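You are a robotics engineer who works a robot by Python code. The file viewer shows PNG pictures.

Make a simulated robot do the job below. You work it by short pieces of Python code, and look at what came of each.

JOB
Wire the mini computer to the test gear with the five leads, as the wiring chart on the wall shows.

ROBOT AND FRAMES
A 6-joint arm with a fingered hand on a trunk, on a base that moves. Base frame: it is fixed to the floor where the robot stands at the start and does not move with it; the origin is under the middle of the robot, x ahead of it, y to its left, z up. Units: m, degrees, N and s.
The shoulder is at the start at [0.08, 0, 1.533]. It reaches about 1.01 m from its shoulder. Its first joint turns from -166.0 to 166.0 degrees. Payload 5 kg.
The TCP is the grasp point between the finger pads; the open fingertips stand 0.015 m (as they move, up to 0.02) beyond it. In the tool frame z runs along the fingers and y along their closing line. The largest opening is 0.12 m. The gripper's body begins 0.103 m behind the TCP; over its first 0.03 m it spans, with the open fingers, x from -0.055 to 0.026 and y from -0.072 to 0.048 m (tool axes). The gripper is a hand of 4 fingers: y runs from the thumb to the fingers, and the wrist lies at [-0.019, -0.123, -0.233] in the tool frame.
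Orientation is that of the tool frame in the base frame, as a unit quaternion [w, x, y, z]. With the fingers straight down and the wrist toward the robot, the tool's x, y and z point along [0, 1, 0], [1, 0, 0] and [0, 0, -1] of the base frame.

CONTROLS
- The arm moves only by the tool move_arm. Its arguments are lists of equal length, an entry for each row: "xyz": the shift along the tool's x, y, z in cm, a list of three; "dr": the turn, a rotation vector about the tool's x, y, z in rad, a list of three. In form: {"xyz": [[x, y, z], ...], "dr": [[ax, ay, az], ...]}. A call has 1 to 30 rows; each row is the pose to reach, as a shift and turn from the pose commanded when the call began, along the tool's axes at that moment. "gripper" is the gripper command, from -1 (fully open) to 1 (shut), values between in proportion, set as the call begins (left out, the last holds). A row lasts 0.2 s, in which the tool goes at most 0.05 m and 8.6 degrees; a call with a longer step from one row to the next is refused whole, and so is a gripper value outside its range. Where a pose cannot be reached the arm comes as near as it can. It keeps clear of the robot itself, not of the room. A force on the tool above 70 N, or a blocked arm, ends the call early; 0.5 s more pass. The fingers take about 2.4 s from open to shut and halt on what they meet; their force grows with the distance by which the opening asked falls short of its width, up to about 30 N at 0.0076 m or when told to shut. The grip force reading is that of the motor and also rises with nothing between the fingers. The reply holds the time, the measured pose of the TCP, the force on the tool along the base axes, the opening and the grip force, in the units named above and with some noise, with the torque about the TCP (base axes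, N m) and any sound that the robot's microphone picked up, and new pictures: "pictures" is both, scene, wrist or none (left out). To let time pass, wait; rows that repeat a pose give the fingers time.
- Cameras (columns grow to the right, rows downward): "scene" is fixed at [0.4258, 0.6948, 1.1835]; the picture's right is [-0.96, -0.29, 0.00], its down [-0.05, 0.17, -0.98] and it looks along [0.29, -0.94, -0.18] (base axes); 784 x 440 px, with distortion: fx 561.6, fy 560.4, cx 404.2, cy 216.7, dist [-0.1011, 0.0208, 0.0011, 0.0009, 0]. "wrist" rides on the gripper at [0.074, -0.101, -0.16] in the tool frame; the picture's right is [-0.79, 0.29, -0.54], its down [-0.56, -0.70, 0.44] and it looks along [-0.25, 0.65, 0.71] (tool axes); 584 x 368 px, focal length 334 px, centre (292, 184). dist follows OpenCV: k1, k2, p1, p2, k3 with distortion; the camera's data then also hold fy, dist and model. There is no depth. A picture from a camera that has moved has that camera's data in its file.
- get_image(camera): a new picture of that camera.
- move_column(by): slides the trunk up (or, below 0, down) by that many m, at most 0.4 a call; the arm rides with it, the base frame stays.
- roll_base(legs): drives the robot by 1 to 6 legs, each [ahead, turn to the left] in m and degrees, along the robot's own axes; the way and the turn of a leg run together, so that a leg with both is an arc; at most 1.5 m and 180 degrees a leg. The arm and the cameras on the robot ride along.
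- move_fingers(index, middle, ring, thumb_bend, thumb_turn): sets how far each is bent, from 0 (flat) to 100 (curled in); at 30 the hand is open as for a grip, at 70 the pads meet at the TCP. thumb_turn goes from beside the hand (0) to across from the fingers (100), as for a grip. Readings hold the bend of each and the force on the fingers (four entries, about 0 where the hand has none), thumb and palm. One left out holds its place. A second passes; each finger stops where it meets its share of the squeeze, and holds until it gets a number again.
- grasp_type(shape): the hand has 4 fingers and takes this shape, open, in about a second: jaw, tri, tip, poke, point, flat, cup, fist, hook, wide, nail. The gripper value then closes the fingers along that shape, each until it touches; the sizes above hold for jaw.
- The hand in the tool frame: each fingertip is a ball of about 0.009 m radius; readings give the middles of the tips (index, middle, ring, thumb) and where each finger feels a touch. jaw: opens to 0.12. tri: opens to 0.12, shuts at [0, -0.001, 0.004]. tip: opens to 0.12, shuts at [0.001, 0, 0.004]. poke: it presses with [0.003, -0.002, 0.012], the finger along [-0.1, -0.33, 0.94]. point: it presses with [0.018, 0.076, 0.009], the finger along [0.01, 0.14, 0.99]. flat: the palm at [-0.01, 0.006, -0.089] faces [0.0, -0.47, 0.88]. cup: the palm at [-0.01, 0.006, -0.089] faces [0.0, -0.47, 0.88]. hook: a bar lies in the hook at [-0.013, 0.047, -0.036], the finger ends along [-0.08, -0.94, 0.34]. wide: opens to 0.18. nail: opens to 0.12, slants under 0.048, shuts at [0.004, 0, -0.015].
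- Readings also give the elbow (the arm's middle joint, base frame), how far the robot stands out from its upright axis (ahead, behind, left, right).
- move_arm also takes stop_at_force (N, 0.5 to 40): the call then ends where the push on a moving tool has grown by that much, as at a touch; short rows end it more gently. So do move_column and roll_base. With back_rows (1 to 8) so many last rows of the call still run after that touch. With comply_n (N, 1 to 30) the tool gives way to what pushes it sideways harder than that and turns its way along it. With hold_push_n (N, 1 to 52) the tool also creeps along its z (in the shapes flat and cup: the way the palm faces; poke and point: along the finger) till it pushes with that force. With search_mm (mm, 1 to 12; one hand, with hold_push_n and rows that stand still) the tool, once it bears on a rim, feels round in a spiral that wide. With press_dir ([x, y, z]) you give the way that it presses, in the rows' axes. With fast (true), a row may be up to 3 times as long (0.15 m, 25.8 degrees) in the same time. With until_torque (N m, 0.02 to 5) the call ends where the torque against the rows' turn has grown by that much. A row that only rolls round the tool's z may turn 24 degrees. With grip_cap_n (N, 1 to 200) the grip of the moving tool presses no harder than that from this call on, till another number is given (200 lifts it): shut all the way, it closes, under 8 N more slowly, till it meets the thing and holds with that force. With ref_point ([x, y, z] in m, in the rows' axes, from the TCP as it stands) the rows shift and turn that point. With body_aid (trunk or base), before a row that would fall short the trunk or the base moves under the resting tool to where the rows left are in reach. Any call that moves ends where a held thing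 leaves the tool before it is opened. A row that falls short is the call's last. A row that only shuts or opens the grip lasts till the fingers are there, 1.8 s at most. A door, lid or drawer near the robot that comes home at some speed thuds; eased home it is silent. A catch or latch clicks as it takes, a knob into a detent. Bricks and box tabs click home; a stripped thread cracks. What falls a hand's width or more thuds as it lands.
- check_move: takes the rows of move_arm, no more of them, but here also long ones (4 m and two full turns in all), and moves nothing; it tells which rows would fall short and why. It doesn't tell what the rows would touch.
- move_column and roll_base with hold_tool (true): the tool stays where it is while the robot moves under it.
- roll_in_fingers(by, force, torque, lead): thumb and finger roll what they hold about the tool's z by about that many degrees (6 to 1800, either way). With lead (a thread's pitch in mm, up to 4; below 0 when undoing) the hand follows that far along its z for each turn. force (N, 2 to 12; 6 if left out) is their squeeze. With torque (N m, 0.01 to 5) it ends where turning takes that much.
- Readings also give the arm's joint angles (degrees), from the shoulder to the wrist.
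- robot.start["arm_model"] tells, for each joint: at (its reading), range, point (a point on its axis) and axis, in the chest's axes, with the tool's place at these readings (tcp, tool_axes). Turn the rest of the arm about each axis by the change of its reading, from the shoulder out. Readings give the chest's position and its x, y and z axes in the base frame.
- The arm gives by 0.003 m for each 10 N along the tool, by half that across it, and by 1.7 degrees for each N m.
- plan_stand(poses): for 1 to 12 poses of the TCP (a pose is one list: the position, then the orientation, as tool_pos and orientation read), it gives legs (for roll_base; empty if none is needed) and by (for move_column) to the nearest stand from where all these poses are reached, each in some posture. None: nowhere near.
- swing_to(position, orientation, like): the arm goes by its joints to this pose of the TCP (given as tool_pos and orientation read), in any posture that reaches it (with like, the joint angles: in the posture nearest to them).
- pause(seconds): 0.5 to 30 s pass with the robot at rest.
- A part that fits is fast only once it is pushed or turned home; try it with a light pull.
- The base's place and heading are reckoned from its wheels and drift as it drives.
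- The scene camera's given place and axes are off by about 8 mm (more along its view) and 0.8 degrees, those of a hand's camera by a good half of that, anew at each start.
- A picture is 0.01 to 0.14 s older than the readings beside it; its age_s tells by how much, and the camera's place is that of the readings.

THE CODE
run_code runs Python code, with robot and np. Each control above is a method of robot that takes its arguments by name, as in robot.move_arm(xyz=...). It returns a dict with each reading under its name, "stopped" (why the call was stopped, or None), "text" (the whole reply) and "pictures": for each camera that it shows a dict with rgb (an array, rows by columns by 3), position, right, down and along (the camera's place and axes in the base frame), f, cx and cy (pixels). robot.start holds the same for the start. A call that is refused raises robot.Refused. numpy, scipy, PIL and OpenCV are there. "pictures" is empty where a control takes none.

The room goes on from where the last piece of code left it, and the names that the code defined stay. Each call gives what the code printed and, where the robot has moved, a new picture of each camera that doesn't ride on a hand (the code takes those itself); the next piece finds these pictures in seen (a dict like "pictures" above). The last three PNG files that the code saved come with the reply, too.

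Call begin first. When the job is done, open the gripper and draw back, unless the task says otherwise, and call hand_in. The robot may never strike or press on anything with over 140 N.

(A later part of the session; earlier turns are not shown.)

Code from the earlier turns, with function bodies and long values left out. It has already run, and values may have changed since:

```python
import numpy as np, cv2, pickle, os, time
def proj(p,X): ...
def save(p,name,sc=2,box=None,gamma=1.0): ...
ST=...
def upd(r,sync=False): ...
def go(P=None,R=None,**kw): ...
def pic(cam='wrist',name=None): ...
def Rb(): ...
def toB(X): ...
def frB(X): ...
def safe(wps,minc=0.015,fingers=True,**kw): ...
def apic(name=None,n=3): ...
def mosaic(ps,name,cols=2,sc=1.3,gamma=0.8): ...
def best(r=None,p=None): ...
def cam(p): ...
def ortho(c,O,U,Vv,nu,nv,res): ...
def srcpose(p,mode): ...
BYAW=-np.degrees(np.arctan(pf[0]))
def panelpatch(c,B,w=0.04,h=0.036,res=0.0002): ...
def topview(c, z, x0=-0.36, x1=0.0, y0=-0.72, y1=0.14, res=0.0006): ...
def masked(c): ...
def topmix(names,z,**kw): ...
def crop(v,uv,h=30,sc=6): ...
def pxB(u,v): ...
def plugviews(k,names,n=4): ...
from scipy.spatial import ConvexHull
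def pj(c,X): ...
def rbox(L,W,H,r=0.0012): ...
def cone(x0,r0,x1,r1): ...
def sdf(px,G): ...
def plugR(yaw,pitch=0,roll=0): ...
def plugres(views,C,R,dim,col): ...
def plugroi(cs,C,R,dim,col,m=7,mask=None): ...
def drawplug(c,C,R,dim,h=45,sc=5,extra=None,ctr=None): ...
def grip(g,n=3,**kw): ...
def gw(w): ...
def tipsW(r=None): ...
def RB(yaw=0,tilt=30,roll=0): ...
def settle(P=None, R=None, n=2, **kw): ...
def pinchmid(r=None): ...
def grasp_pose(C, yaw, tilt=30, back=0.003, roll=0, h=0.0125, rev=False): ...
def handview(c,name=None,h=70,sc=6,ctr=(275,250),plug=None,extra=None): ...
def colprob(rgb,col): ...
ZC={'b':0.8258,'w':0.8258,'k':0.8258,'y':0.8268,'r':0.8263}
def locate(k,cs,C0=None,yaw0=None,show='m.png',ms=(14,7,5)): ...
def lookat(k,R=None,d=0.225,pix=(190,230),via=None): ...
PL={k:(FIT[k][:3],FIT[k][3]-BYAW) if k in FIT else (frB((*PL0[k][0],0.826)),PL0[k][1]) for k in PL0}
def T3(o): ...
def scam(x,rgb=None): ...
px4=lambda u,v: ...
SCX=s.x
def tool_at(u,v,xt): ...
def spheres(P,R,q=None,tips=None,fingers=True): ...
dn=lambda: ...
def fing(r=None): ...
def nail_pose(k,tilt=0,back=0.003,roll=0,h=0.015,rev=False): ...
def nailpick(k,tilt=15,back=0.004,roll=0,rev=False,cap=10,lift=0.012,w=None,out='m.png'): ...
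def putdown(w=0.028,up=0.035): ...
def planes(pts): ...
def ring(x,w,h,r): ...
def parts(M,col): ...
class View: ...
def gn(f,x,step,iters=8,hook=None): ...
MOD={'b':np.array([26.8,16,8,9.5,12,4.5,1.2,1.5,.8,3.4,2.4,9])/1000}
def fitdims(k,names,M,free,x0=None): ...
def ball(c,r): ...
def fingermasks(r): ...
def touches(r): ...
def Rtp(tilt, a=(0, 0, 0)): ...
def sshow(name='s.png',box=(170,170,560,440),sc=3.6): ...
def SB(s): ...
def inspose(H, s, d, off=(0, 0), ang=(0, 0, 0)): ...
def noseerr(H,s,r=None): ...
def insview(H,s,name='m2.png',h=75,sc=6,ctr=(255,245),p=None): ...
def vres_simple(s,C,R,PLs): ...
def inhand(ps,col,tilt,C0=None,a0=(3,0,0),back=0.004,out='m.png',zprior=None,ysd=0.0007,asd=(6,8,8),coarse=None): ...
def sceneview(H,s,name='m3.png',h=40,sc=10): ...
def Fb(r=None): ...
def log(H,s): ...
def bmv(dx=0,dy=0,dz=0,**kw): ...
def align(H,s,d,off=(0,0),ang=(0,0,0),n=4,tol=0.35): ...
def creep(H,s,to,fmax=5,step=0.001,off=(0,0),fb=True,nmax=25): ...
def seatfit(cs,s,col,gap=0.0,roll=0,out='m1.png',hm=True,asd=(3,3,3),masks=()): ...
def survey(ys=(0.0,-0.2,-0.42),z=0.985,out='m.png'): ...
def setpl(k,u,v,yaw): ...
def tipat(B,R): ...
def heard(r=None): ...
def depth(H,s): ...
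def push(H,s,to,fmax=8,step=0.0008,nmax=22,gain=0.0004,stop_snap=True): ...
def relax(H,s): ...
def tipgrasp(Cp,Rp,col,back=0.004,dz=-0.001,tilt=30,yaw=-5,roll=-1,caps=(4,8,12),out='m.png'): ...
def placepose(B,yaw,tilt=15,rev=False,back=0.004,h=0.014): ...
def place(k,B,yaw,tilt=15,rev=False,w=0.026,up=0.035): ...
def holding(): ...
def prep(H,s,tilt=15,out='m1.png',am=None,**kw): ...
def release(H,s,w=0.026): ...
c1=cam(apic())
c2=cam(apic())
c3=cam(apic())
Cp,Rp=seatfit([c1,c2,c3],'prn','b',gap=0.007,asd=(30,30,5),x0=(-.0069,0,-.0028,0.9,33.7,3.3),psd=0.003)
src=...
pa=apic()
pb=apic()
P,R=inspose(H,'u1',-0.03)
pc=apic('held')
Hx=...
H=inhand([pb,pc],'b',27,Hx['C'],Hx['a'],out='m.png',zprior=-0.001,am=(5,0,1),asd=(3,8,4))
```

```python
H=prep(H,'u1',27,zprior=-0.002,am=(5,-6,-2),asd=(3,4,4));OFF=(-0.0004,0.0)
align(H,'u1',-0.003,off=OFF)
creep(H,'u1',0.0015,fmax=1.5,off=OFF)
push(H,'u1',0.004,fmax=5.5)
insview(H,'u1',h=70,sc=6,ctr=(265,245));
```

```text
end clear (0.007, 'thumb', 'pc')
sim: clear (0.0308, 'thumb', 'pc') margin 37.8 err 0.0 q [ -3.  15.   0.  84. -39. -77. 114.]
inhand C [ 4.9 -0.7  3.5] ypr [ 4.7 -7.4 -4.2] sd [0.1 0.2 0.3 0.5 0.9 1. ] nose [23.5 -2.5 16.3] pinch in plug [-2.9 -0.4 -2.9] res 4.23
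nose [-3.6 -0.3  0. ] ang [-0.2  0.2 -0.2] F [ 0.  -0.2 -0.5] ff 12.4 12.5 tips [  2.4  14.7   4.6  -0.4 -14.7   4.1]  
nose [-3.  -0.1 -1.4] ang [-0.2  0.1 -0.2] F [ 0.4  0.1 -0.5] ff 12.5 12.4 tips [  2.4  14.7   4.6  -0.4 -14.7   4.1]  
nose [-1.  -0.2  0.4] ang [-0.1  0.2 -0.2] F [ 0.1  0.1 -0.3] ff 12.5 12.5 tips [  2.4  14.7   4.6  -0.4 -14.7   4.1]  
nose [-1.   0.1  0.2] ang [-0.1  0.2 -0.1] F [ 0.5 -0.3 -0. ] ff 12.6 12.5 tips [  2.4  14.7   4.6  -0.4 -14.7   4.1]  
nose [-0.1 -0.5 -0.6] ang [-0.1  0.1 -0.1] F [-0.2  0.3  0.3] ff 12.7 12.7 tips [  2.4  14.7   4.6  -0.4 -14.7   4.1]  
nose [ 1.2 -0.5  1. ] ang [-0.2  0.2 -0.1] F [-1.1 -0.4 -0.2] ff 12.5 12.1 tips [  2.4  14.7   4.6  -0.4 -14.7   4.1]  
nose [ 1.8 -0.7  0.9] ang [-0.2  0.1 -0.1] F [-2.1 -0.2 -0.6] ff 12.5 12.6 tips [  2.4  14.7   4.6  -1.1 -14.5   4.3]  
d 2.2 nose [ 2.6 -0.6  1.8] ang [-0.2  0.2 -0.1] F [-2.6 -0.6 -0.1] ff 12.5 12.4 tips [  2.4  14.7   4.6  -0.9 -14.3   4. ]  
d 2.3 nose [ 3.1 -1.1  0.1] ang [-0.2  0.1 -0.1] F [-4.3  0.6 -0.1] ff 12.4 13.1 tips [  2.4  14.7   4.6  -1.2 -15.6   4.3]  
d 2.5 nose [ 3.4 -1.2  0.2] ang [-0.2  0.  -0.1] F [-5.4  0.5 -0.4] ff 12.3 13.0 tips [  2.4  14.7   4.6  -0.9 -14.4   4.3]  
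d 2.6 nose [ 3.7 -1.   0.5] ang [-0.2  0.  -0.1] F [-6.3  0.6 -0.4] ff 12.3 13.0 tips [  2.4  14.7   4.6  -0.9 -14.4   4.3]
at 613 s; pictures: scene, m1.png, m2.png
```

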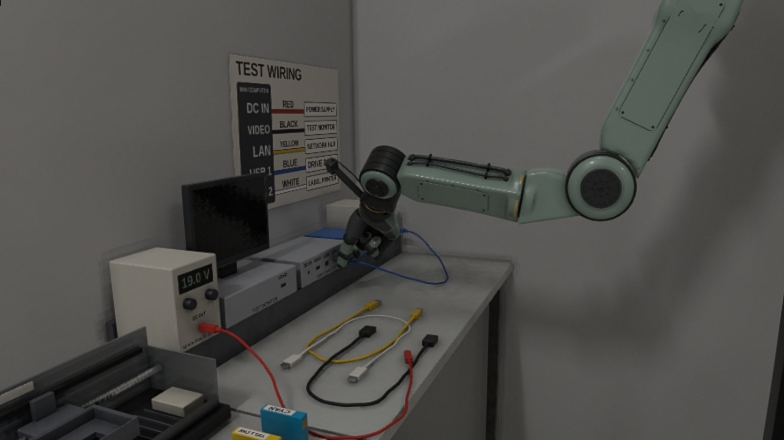

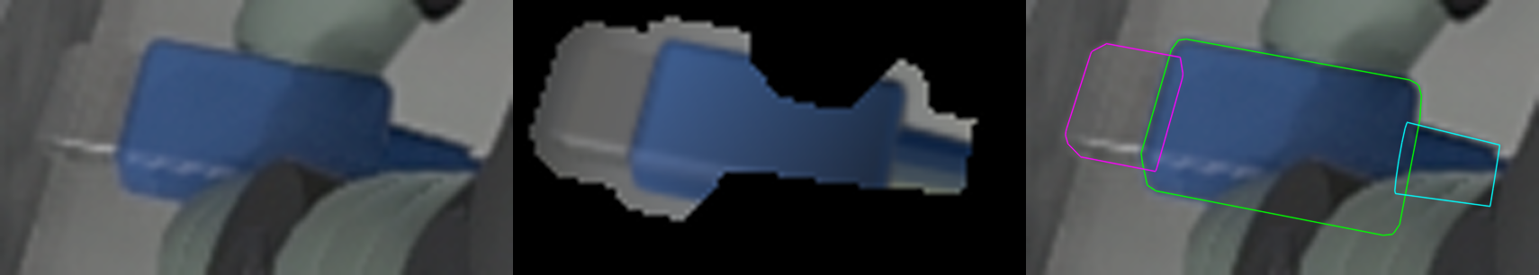

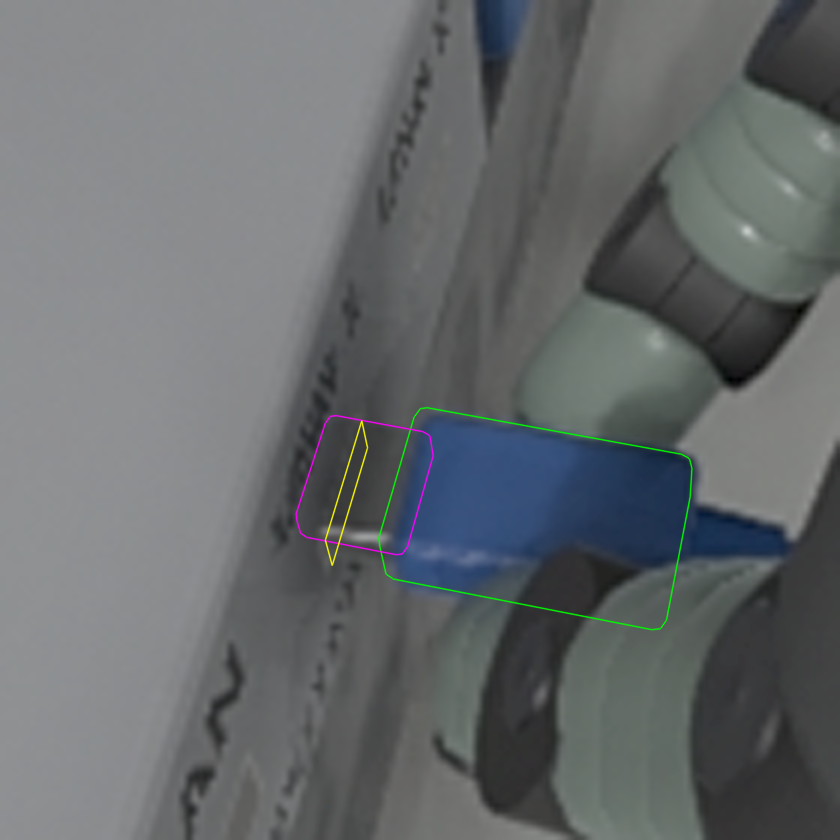

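```python
ims=[insview(H,'u1',None,h=45,sc=6,ctr=(270,255))]
bmv(0,0.0005,-0.001,hold=4);log(H,'u1');print(ST.last['wrist_torque'])
bmv(0,0,-0.001,hold=4);log(H,'u1');print(ST.last['wrist_torque'])
ims.append(insview(H,'u1',None,h=45,sc=6,ctr=(270,255)))
bmv(0.001,0,0,hold=4);log(H,'u1')
ims.append(insview(H,'u1',None,h=45,sc=6,ctr=(270,255)));mosaic(ims,'m.png',3,1,1)
```

```text
nose [ 4.1 -1.5 -0.1] ang [-0.2  0.  -0.2] F [-6.6  0.6 -0.4] ff 12.5 13.3 tips [  2.4  14.7   4.6  -0.6 -14.7   4.1]  
[-0.02, 0.02, 0.03]
nose [ 4.1 -0.6 -1.6] ang [-0.2  0.  -0.2] F [-5.8  0.2 -0.2] ff 12.8 13.2 tips [  2.4  14.7   4.6  -0.2 -15.2   3.9]  
[-0.02, -0.03, -0.01]
nose [ 5.1 -0.6 -1.9] ang [-0.2  0.1 -0.2] F [-7.7  0.5  0. ] ff 12.9 13.5 tips [  2.4  14.7   4.6  -0.2 -15.2   3.9]
at 616 s; pictures: scene, m.png
```

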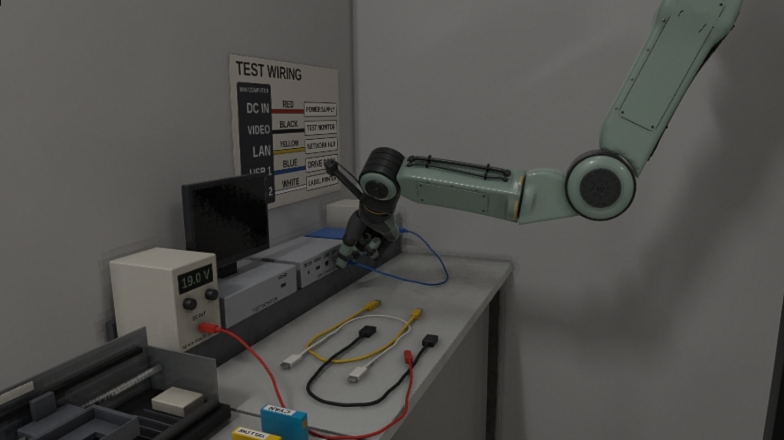

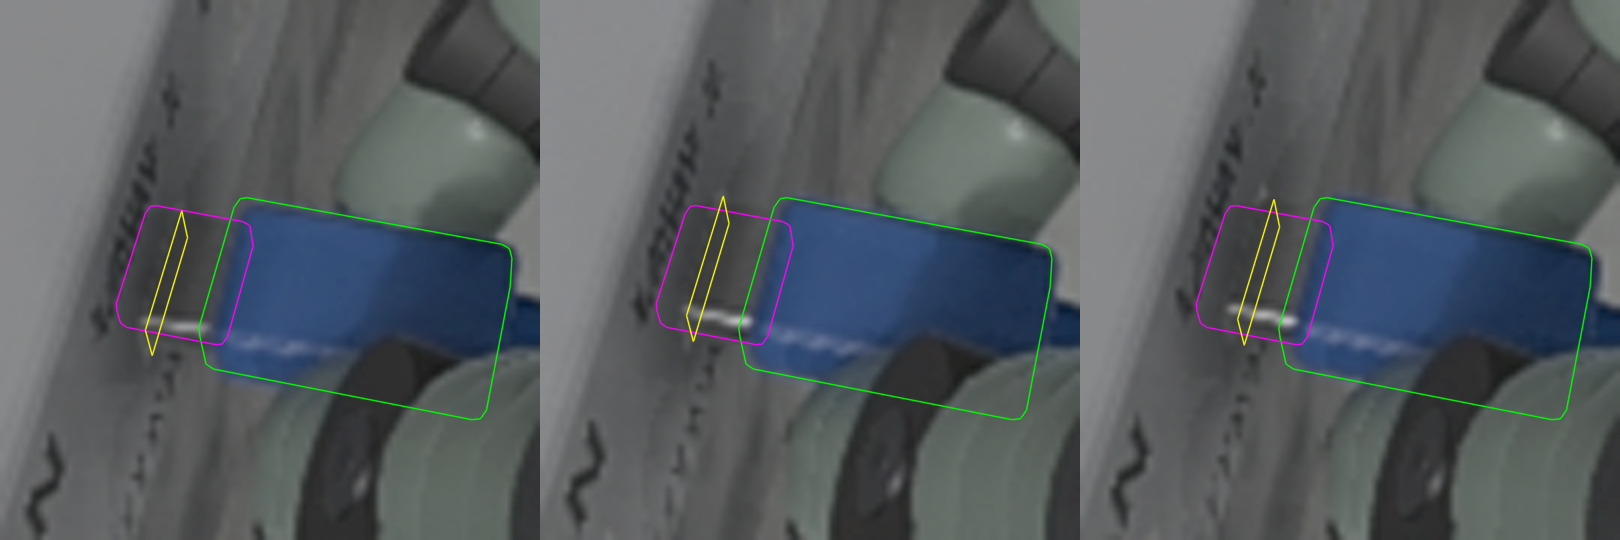

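```python
def sceneplug(H,name=None,h=22,sc=18,n=4):
    a=np.mean([pic('scene')['rgb'].astype(float) for i in range(n)],0).astype(np.uint8);c=scam(SCX,a);P,R=best();C=P+R@H['C'];Rp=R@H['R'];ctr=proj(c,C)[0]
    im=crop(c,ctr,h,sc);im=(255*(im/255.)**0.55).astype(np.uint8);o=np.array([int(ctr[0])-h,int(ctr[1])-h]);im2=im.copy()
    for p_,cl in zip(parts(MOD[H['col']],H['col']),((0,255,0),(255,0,255),(0,255,255))):
        px=(proj(c,C+p_@Rp.T)-o+.5)*sc-.5;cv2.polylines(im2,[(px[ConvexHull(px).vertices]*16).astype(np.int32)],True,cl,1,cv2.LINE_AA,4)
    im=np.hstack([im,im2])
    if name: save(im,name,1)
    return im
sceneplug(H,'m3.png')
bmv(-0.004,0,0,step=0.002,hold=2);log(H,'u1');bmv(-0.003,0,0,step=0.002,hold=2);log(H,'u1');bmv(-0.025,0,0,step=0.006,hold=2);log(H,'u1')
H1=inhand([apic('held')],'b',27,H['C'],H['a'],out='m.png',zprior=-0.002,am=(5,-5,-2),asd=(4,8,5))
sceneplug(H1,'m2.png');
```

```text
nose [ 3.2 -0.3 -0.4] ang [-0.1  0.3 -0.2] F [-1.4  0.9  0.1] ff 12.7 13.8 tips [  1.5  14.3   4.6   0.7 -14.8   4.1]  
nose [-0.1 -0.7 -1.2] ang [-0.2  0.2 -0.1] F [1.5 0.3 0.3] ff 12.1 12.0 tips [  1.5  14.3   4.6   1.8 -15.    4.3]  
nose [-25.2   0.2  -1.7] ang [-0.2  0.1 -0.1] F [-0.3  0.3 -0.1] ff 12.6 12.5 tips [  1.5  14.3   4.6   0.8 -15.    3.9]  
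inhand C [ 5.3 -0.7  3.6] ypr [ 1.8 -5.2 -3.4] sd [0.1 0.2 0.3 0.5 0.7 0.8] nose [24.4 -1.4 15.6] pinch in plug [-3.2 -0.2 -2.8] res 3.96
at 620 s; pictures: scene, m3.png, m.png, m2.png
```

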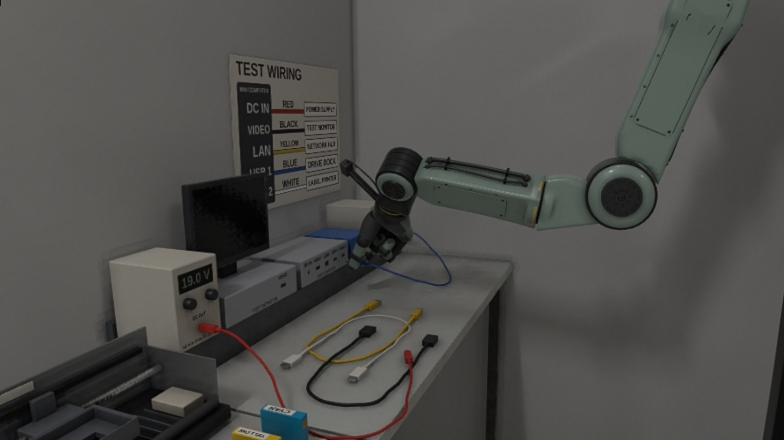

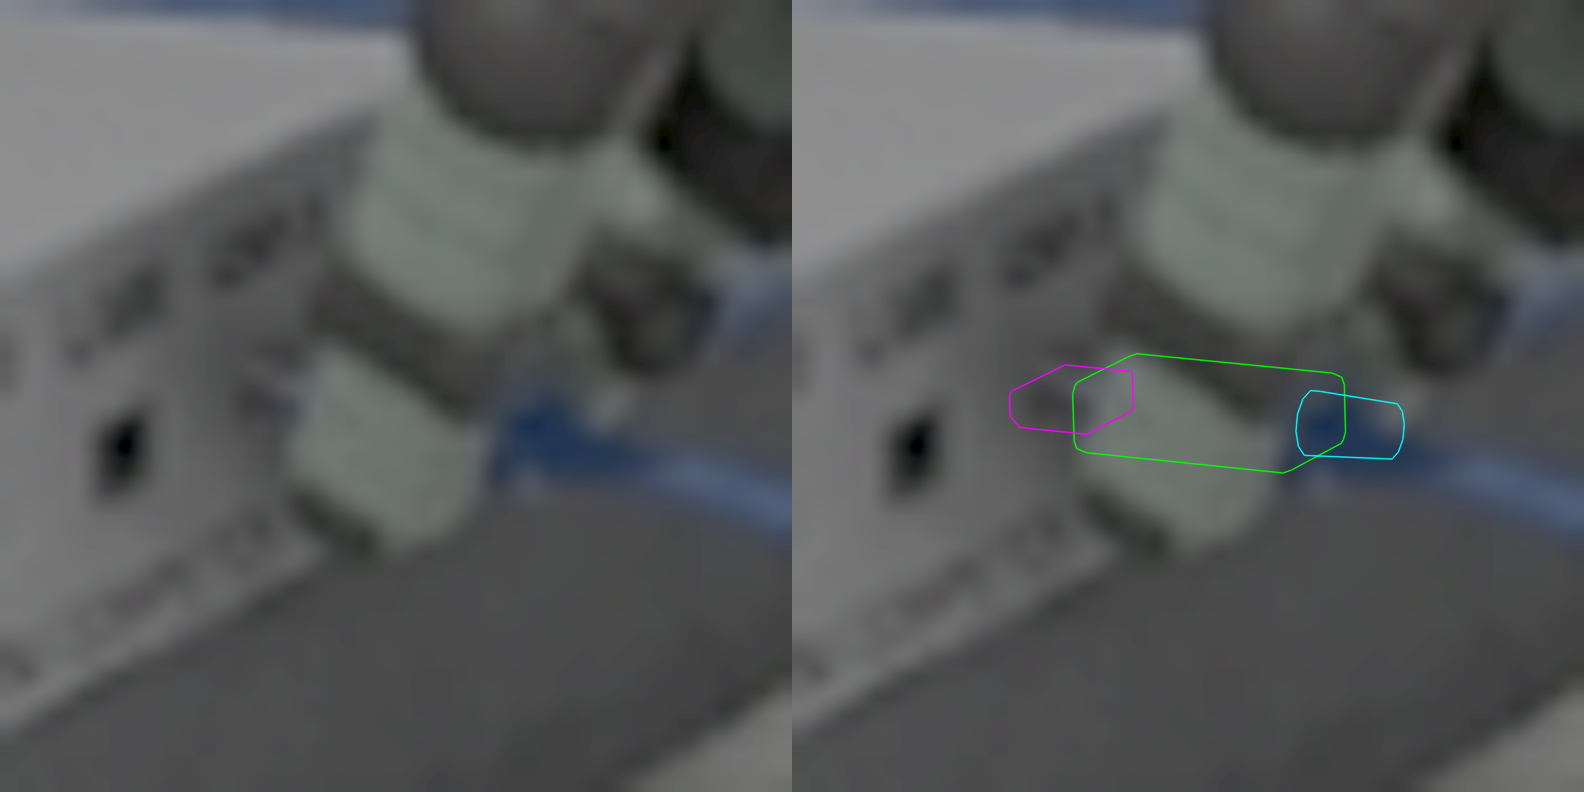

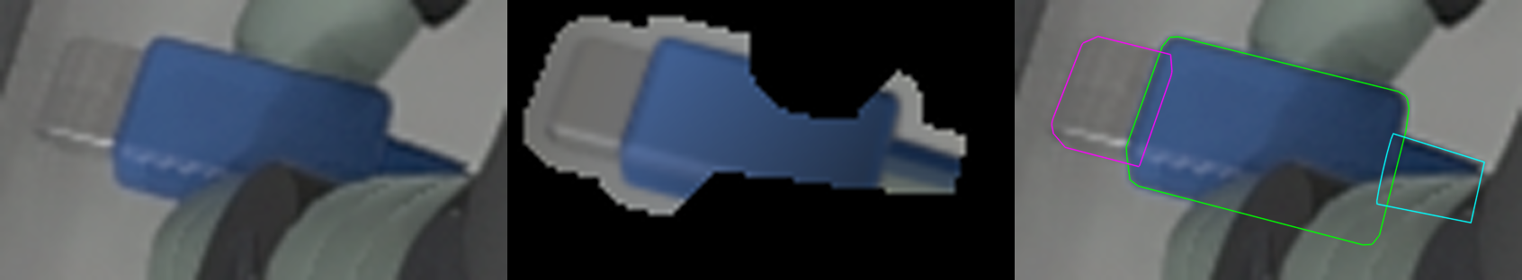

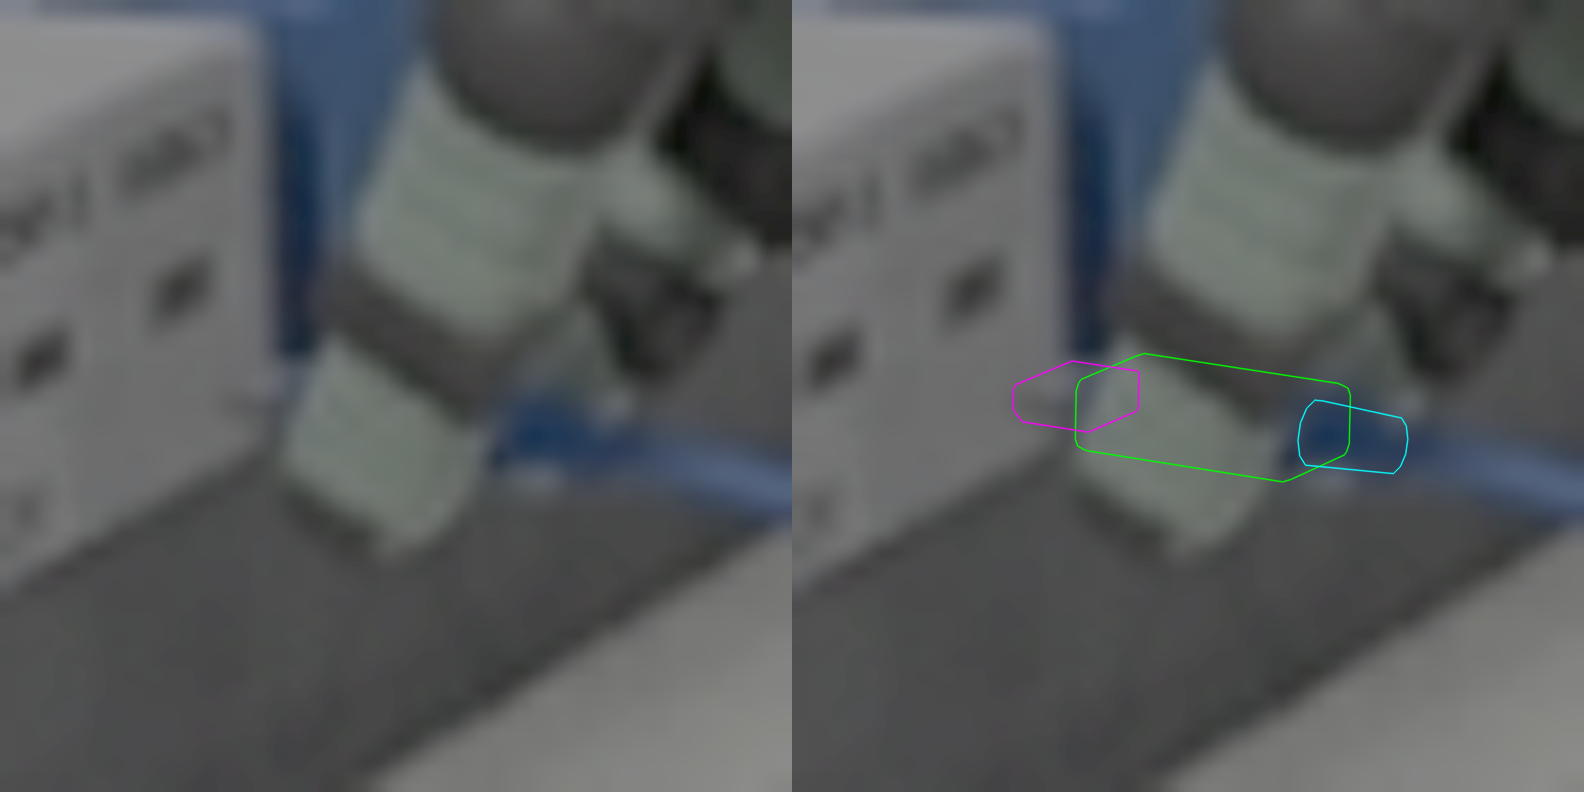

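```python
grip(1,5,grip_cap_n=18);fing()
H=prep(H1,'u1',27,zprior=-0.002,am=H1['a'],asd=(2,2,2));OFF=(-0.0003,-0.0003)
align(H,'u1',-0.003,off=OFF)
creep(H,'u1',0.0015,fmax=1.5,off=OFF)
ims=[insview(H,'u1',None,h=45,sc=6,ctr=(270,255))]
push(H,'u1',0.004,fmax=6.5)
ims.append(insview(H,'u1',None,h=45,sc=6,ctr=(270,255)))
push(H,'u1',0.0055,fmax=9.5)
ims.append(insview(H,'u1',None,h=45,sc=6,ctr=(270,255)));mosaic(ims,'m.png',3,1,1)
```

```text
tips [0.0015, 0.0143, 0.0046] [-0.0002, -0.0156, 0.0042] ff [17.3, 0.0, 0.0, 0.0, 17.3, 0.0] w 0.0098 ['touch: [[0.0008, 0.0088, 0.0052], -, -, [0.0014, -0.0075, 0.0045]]'] 
end clear (0.0079, 'thumb', 'pc')
sim: clear (0.0317, 'thumb', 'pc') margin 38.8 err 0.0 q [ -3.  15.   0.  85. -38. -76. 109.]
inhand C [ 5.1 -0.8  3.3] ypr [ 3.8 -4.7 -2.4] sd [0.1 0.2 0.3 0.5 0.8 0.9] nose [24.3 -2.3 15.1] pinch in plug [-3.2  0.  -3.3] res 4.63
nose [-1.3 -0.  -0.2] ang [-0.2  0.2 -0.1] F [-0.7 -0.4 -0.2] ff 17.4 17.4 tips [  1.5  14.3   4.6  -0.2 -15.6   4.2]  
nose [-1.6 -1.1 -1.6] ang [-0.3  0.1 -0.1] F [-0.1 -0.1 -0.1] ff 17.4 17.3 tips [  1.5  14.3   4.6  -0.2 -15.6   4.2]  
nose [ 0.1 -1.   0.4] ang [-0.2  0.2 -0.1] F [-0.3  0.  -0.1] ff 17.2 17.1 tips [  1.5  14.3   4.6  -2.  -13.6   3.4]  
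nose [ 1.2 -0.6  0. ] ang [-0.3  0.2 -0.1] F [-0.1  0.1 -0.3] ff 17.2 17.2 tips [  1.5  14.3   4.6  -2.  -13.6   3.4]  
nose [ 1.2 -0.6  0. ] ang [-0.3  0.2 -0.1] F [ 0.1 -0.3  0. ] ff 17.4 17.1 tips [  1.5  14.3   4.6  -1.  -14.7   3.2]  
nose [2.  1.2 0.7] ang [-0.2  0.3 -0.1] F [-0.8 -1.  -0.1] ff 17.6 16.8 tips [  1.5  14.3   4.6  -1.1 -14.1   4.4]  
d 2.2 nose [2.6 0.5 0.6] ang [-0.2  0.2 -0. ] F [-2.1 -0.7 -0. ] ff 18.9 18.2 tips [  1.5  14.3   4.6  -1.  -14.4   2.9]  
d 2.5 nose [ 3.1 -0.4  0.8] ang [-0.3  0.2 -0.1] F [-3.1 -0.2  0.1] ff 18.3 18.4 tips [  1.5  14.3   4.6  -1.  -14.4   2.9]  
d 2.7 nose [ 3.4  0.4 -0.2] ang [-0.3  0.1 -0. ] F [-4.2 -0.6  0.3] ff 18.1 17.9 tips [  1.5  14.3   4.6  -0.5 -13.8   2.1]  
d 2.6 nose [ 3.4 -0.4 -0.7] ang [-0.3  0.  -0.1] F [-5.  -0.2 -0. ] ff 18.0 17.9 tips [  1.5  14.3   4.6  -0.5 -13.8   2.1]  
d 3.1 nose [ 4.  -0.4  0.2] ang [-0.3  0.1 -0.1] F [-5.3 -0.  -0.2] ff 17.9 18.1 tips [  1.5  14.3   4.6  -0.5 -13.8   2.1]  
d 3.4 nose [ 4.6 -0.4 -0.1] ang [-0.3  0.1 -0.1] F [-7.1 -0.2 -0.1] ff 18.0 18.0 tips [  1.5  14.3   4.6  -0.4 -13.5   3. ]  
d 4.0 nose [ 5.2 -0.2 -0.3] ang [-0.3  0.  -0.1] F [-6.6 -0.3 -0.4] ff 18.0 18.0 tips [  1.5  14.3   4.6  -0.4 -13.5   3. ]  
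d 4.5 nose [ 5.8 -0.2 -0.1] ang [-0.3  0.  -0.1] F [-7.3 -0.2 -0.3] ff 18.0 18.0 tips [  1.5  14.3   4.6  -0.4 -13.5   3. ]  
d 4.6 nose [ 6.1 -0.2 -0.5] ang [-0.3 -0.1 -0.1] F [-8.8 -0.8 -0.2] ff 18.3 17.9 tips [  1.5  14.3   4.6  -0.4 -13.5   3. ]  
d 5.0 nose [ 6.5 -0.3 -0.8] ang [-0.3 -0.1 -0.1] F [-8.8 -1.1 -0.1] ff 18.3 18.0 tips [  1.5  14.3   4.6  -0.4 -13.5   3. ]  
d 5.4 nose [ 7.1 -0.2 -0.6] ang [-0.3 -0.1 -0.1] F [-9.6 -0.5 -0.2] ff 18.3 18.0 tips [  1.5  14.3   4.6  -0.4 -13.5   3. ]
at 640 s; pictures: scene, m1.png, m.png
```

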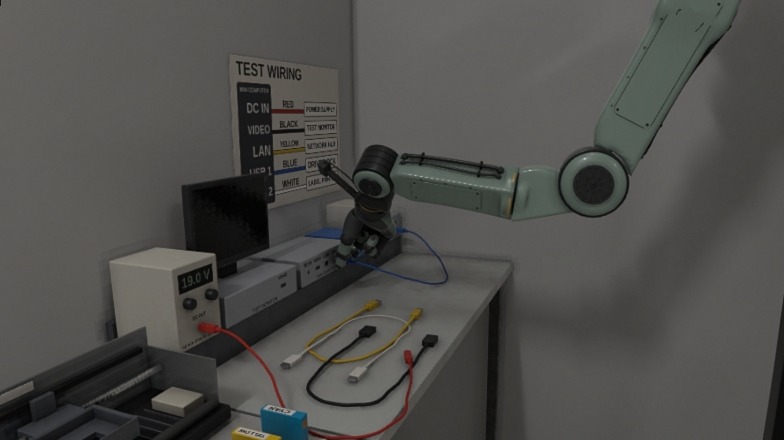

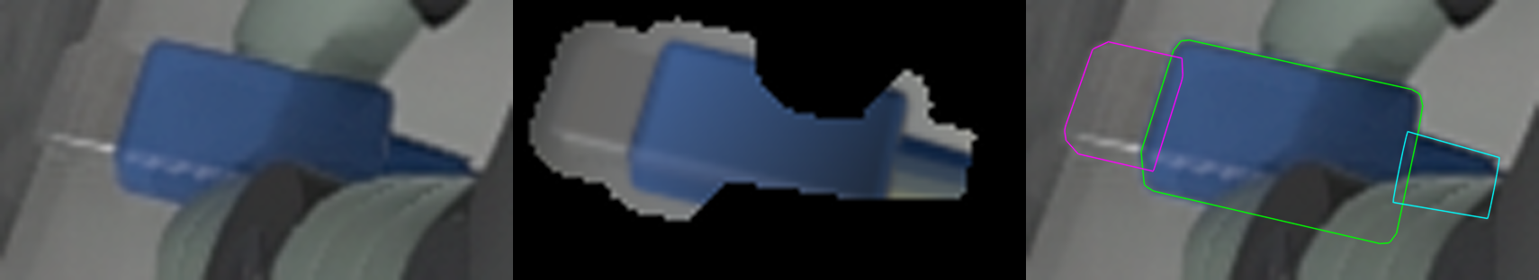

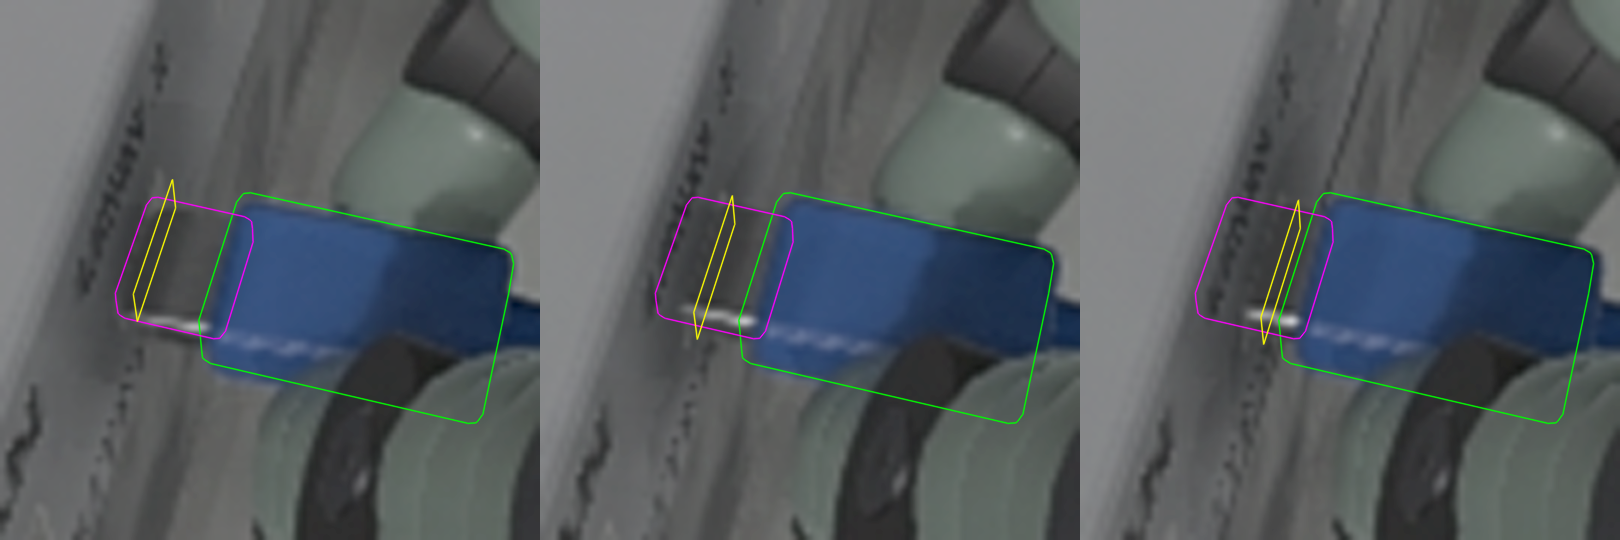

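```python
src=r'''
def home(H,s,cap=25,fmax=22):
    grip(1,4,grip_cap_n=cap)
    ok=push(H,s,MOD[H['col']][3]+0.004,fmax=fmax,step=0.0011)
    if ok:
        F0=-Fb()[0];push(H,s,0.03,fmax=max(14,F0+3),step=0.0011,nmax=5,stop_snap=False)
    return ok
'''
open('lib19.py','w').write(src); exec(src)
ok=home(H,'u1');print(ok)
insview(H,'u1','m.png',h=45,sc=8,ctr=(270,255))
if ok:
    release(H,'u1',0.022)
    safe([(frB((-0.095,-0.34,0.95)),RB(25,45))],quiet=True,minc=0.01,hold=2)
    c1=cam(apic());save(c1,'w.png',gamma=.8);seatfit([c1],'u1','b')
```

```text
d 6.3 nose [ 8.3 -0.8 -0.6] ang [-0.3 -0.1 -0.1] F [-11.9   0.   -0. ] ff 24.0 25.0 tips [  1.5  14.3   4.6  -0.4 -13.5   3. ]  
d 7.0 nose [ 9.1 -0.7  0.3] ang [-0.3 -0.1 -0.1] F [-12.1   0.5  -0.6] ff 24.0 24.9 tips [  1.5  14.3   4.6  -0.4 -13.5   3. ]  
d 10.0 nose [11.5 -0.9  0.1] ang [-0.3  0.  -0.1] F [-9.  -0.   0.2] ff 24.2 24.7 tips [  1.5  14.3   4.6  -0.3 -13.7   2.7] ['heard: snap'] 
d 10.3 nose [12.3 -0.6 -0. ] ang [-0.3 -0.1 -0.1] F [-12.    0.8   0.1] ff 23.9 25.1 tips [  1.5  14.3   4.6  -0.3 -13.7   2.7]  
d 10.4 nose [12.3 -0.6 -0. ] ang [-0.3 -0.1 -0.1] F [-11.3   1.2   0.4] ff 24.0 25.3 tips [  1.5  14.3   4.6  -0.3 -13.7   2.7]  
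d 9.8 nose [12.2  0.2 -1.3] ang [-0.3 -0.3 -0.1] F [-14.    1.1   0.2] ff 24.2 25.4 tips [  1.5  14.3   4.6  -0.3 -13.7   2.7]  
True
nose [10.   0.5  1. ] ang [-0.1  0.3 -0.1] F [1.1 0.9 1.2] ff 23.6 24.5 tips [  1.5  14.3   4.6   2.  -13.8   4. ]  
nose [ 9.5 -0.   0.4] ang [-0.2  0.2 -0.1] F [0.5 0.1 0.6] ff 0.0 0.0 tips [  0.7  19.6   4.9   0.4 -21.9   3.6]  
sim: clear (0.0503, 'idx', 'pc') margin 37.6 err 0.0 q [ 10.  -3.   0. 108. -14. -52.  75.]
seat u1 front [ 1.2 -0.   0.1] ypr [0.6 2.6 2.5]
at 657 s; pictures: scene, m.png, w.png, m1.png
```

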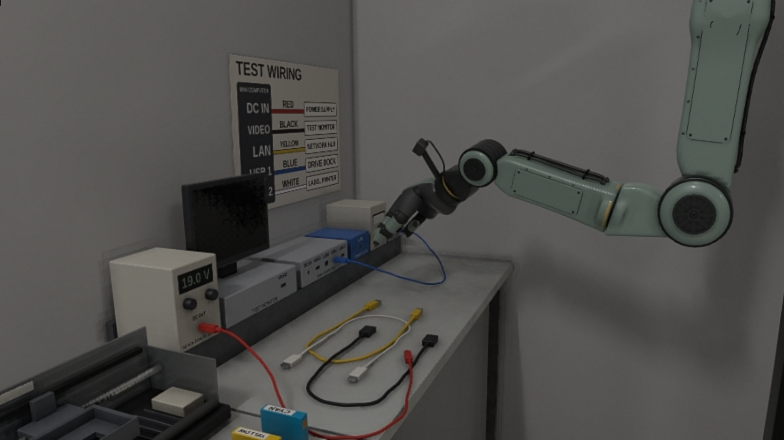

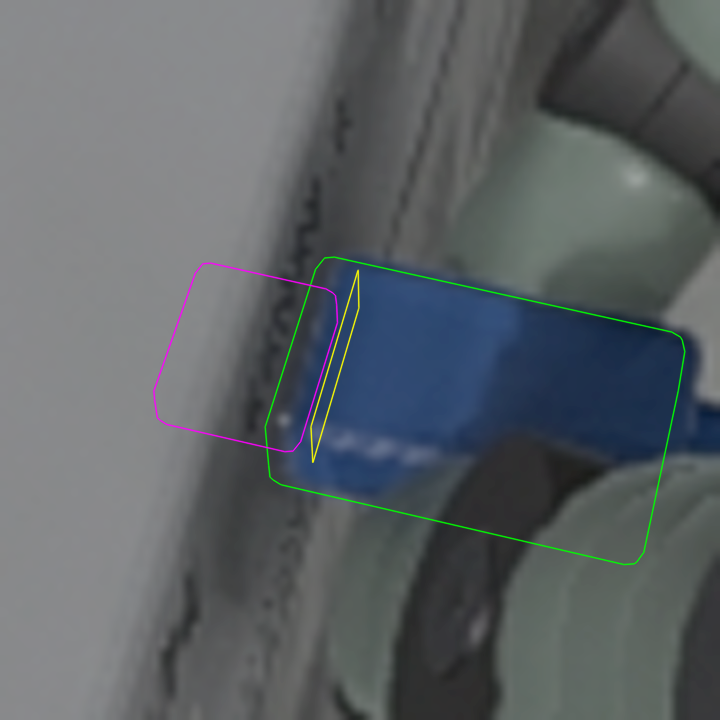

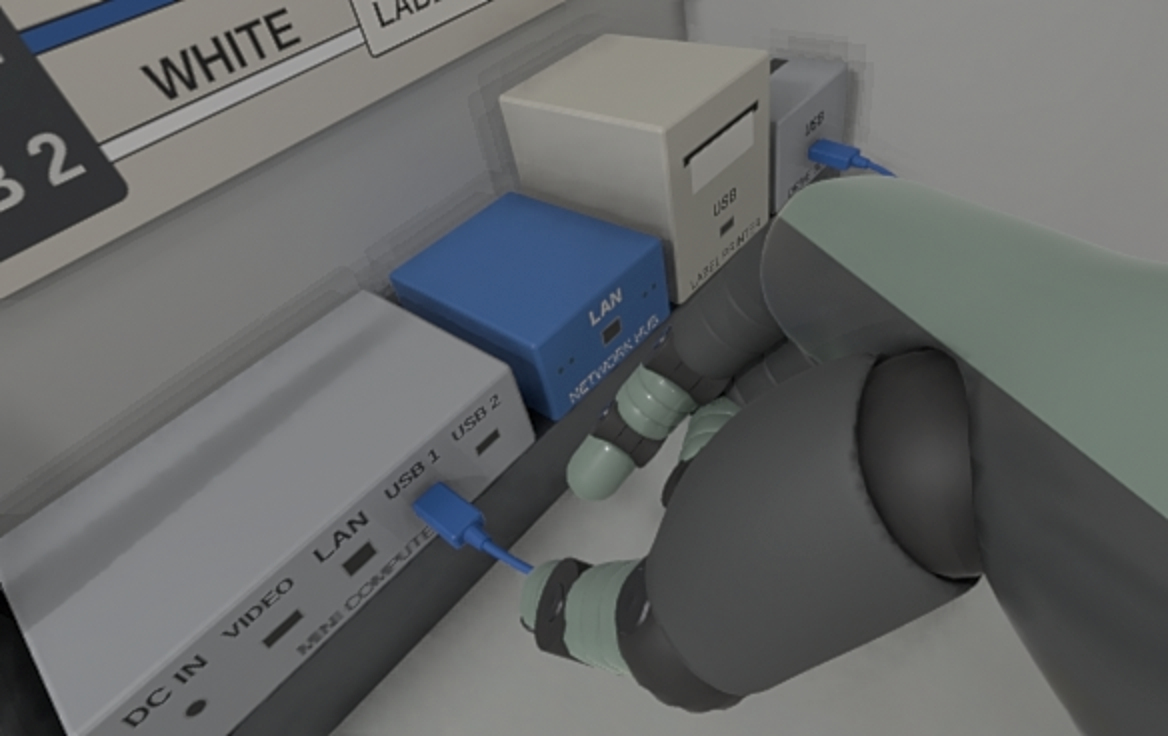

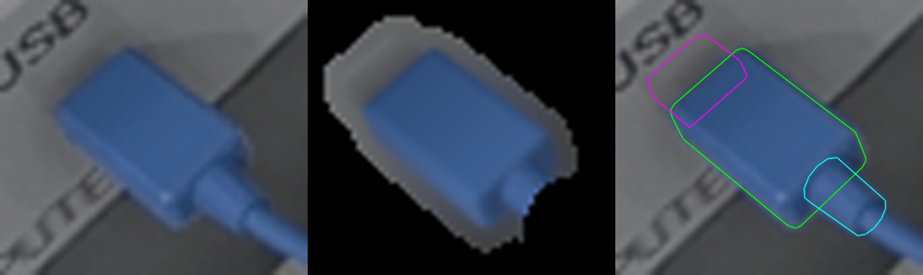

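```python
src=r'''
def locate2(k,cs,show='m1.png',span=2,yaws=(0,),free=False):
    col=k[0];M=MOD[col];PLs=[planes(p) for p in parts(M,col)];z=ZC[col]
    pose=lambda x:(np.r_[x[:2],z+(x[3] if free else 0)],plugR(x[2]+BYAW,*(x[4:6] if free else (0,0))))
    x=np.r_[PL[k][0][:2],PL[k][1],np.zeros(3 if free else 0)];ex=np.zeros(3 if free else 0)
    vs_=[View(c,*pose(x),M,col,7+2*span,ss=2,hm=True) for c in cs];cand=[]
    for dx in range(-span,span+1):
        for dy in range(-span,span+1):
            for da in yaws:
                y=x+np.r_[dx*.0017,dy*.0017,da,ex];cand.append((sum((vres_simple(v,*pose(y),PLs)**2).sum() for v in vs_),y))
    x=min(cand,key=lambda a:a[0])[1];pr=lambda x:x[3:]/np.array([.001,5,8])[:len(x)-3]
    x,sd,rr=gn(lambda x:np.r_[np.concatenate([vres_simple(v,*pose(x),PLs) for v in vs_])/60,pr(x)],x,[.0005,.0005,2,.0005,2,2][:len(x)],7)
    vs_=[View(c,*pose(x),M,col,4,hm=True) for c in cs]
    x,sd,rr=gn(lambda x:np.r_[np.concatenate([v.res(*pose(x),PLs) for v in vs_])/25,pr(x)],x,[.00025,.00025,.7,.00025,.7,.7][:len(x)],6,lambda x:[v.reweight(*pose(x),PLs,10) for v in vs_])
    PL[k]=(np.r_[x[:2],z],x[2]);print(k,toB(PL[k][0]),round(x[2],1),x[3:],'res',round(rr*25,2))
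    if show: mosaic([v.show(*pose(x),M,col,5) for v in vs_],show,1,0.9,1)
'''
open('lib20.py','w').write(src); exec(src)
safe([(frB((-0.17,-0.36,0.97)),RB(45,25))],quiet=True)
upd(robot.grasp_type(shape='nail'));grip(gw(0.027),8,grip_cap_n=200)
survey(ys=(-0.47,-0.3,-0.14,0.02),out='m2.png')
setpl('w1',256,158,90)
c=lookat('w1',RB(90,15));locate2('w1',[c])
```

```text
sim: clear (0.1019, 'idx', 'pc') margin 26.5 err 0.0 q [ 20.  -2.   0. 121.   2. -75.  35.]
sim: clear (0.0917, 'mcpR', 'side') margin 24.4 err 0.0 q [ 48.   8.   0. 115.  22. -91. -11.]
sim: clear (0.1257, 'mcpR', 'side') margin 16.2 err 0.0 q [ 25.  -6.   0. 131.   9. -87.   8.]
sim: clear (0.17, 'idx', 'table') margin 12.7 err 0.0 q [ -7.  -9.   0. 134. -11. -88.  34.]
sim: clear (0.17, 'idx', 'table') margin 14.2 err 0.0 q [-35.  -0.   0. 125. -27. -95.  56.]
sim: clear (0.0332, 'pip', 'monb') margin 26.8 err 0.0 q [-10.  10.   0.  91.   5. -62.  16.]
w1 [-0.0944 -0.0131  0.826 ] 86.6 [] res 3.79
at 673 s; pictures: scene, m2.png, m1.png
```

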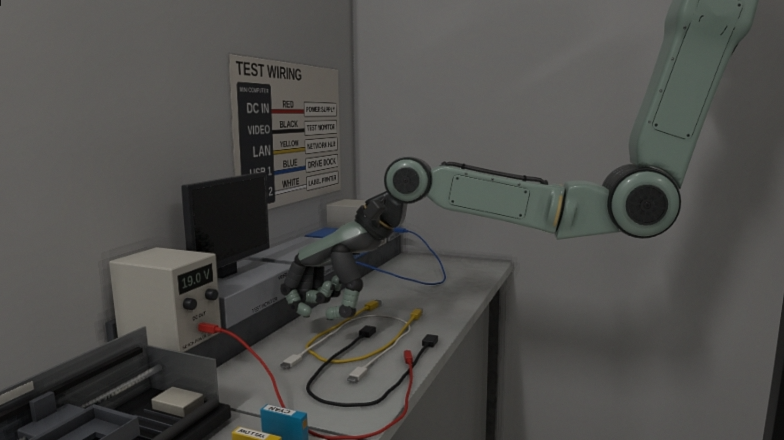

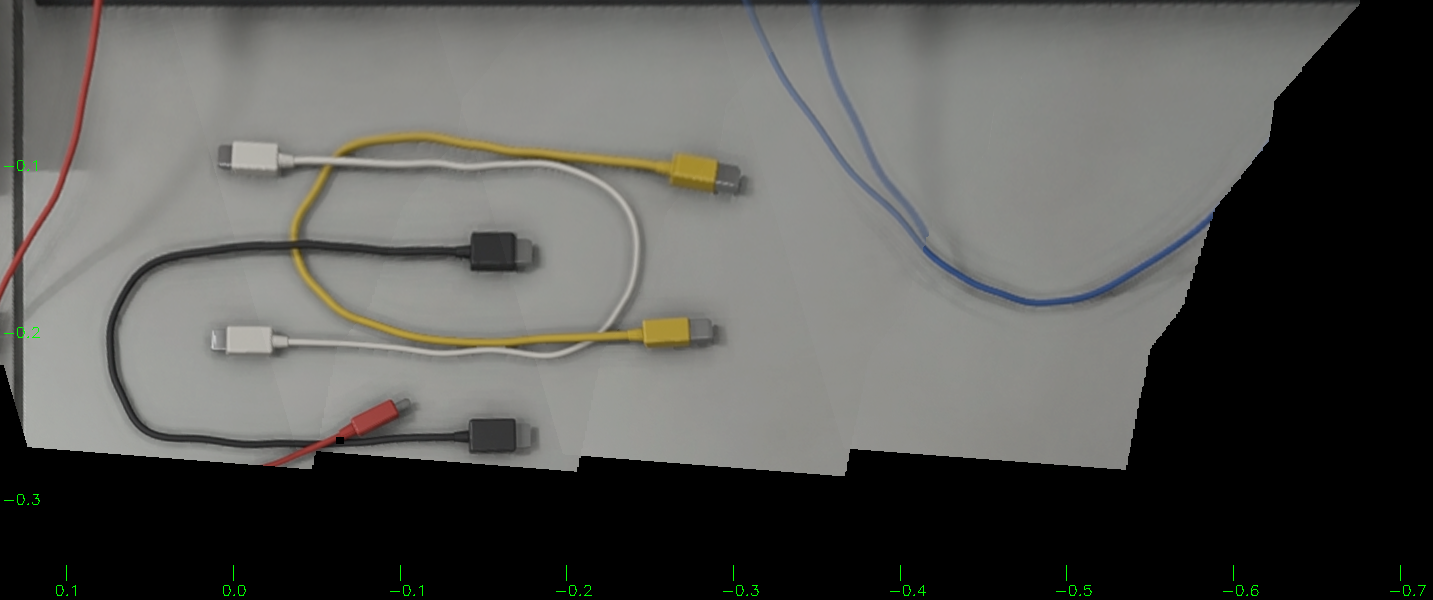

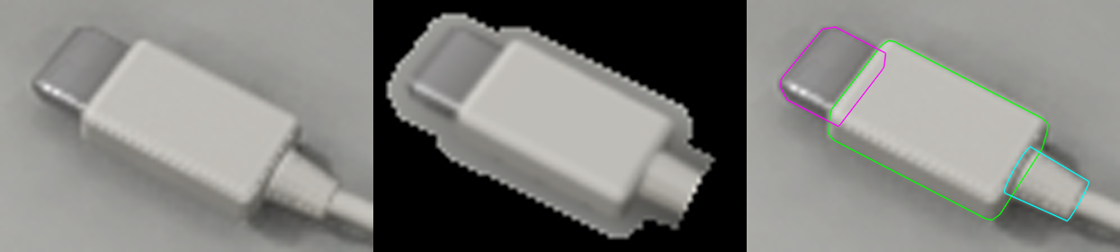

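```python
import inspect
im=topmix(ST.sv,0.826);im=(255*(im/255.)**0.8).astype(np.uint8)
for y in np.arange(0.1,-0.71,-0.1): cv2.putText(im,'%.1f'%y,(int((0.14-y)/.0006)-12,595),0,0.5,(0,255,0))
save(im,'m.png',1)
p=apic();save(p['rgb'],'m1.png',1.5)
s=pic('scene');save(s['rgb'],'m2.png',1.5)
print(ST.last['text'])
```

```text
clock: 672.6
tool_pos: [0.7988, -0.0727, 0.8642]
orientation: [-0.086, 0.728, 0.673, 0.098]
force: [-0.1, -0.7, 0.5]
mean force: [0.9, 0.01, -0.03]
wrist_torque: [0.01, 0.01, 0.02]
gripper_width: 0.0257
finger_force: 0.0
shape: nail
bend: [71.0, 93.0, 95.0, 48.0, 100.0]
finger forces: [0.1, 0.0, 0.0, 0.0, 0.1, 0.0]
fingertips: [[0.0035, 0.0224, -0.0136], [-0.0115, -0.0041, -0.0559], [-0.0325, -0.0079, -0.065], [0.0029, -0.0227, -0.0158]]
joint angles: [-9.8, 9.5, 0.0, 91.1, 5.5, -61.1, 15.4]
elbow: [0.3325, -0.1838, 1.057]
joints allow a turn about the tool's z of: [130.0, -120.0]
trunk travel left (down, up): [-0.733, 0.107]
robot x, y, heading: [0.1435, -0.1927, -2.9]
stands out: [0.719, 0.296, 0.338, 0.338]
chest position: [0.1458, -0.1904, 1.4527]
chest axes: [[0.9986, -0.0526, 0.0006], [0.0526, 0.9986, -0.0002], [-0.0006, 0.0002, 1.0]]
at 673 s; pictures: m.png, m1.png, m2.png
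```

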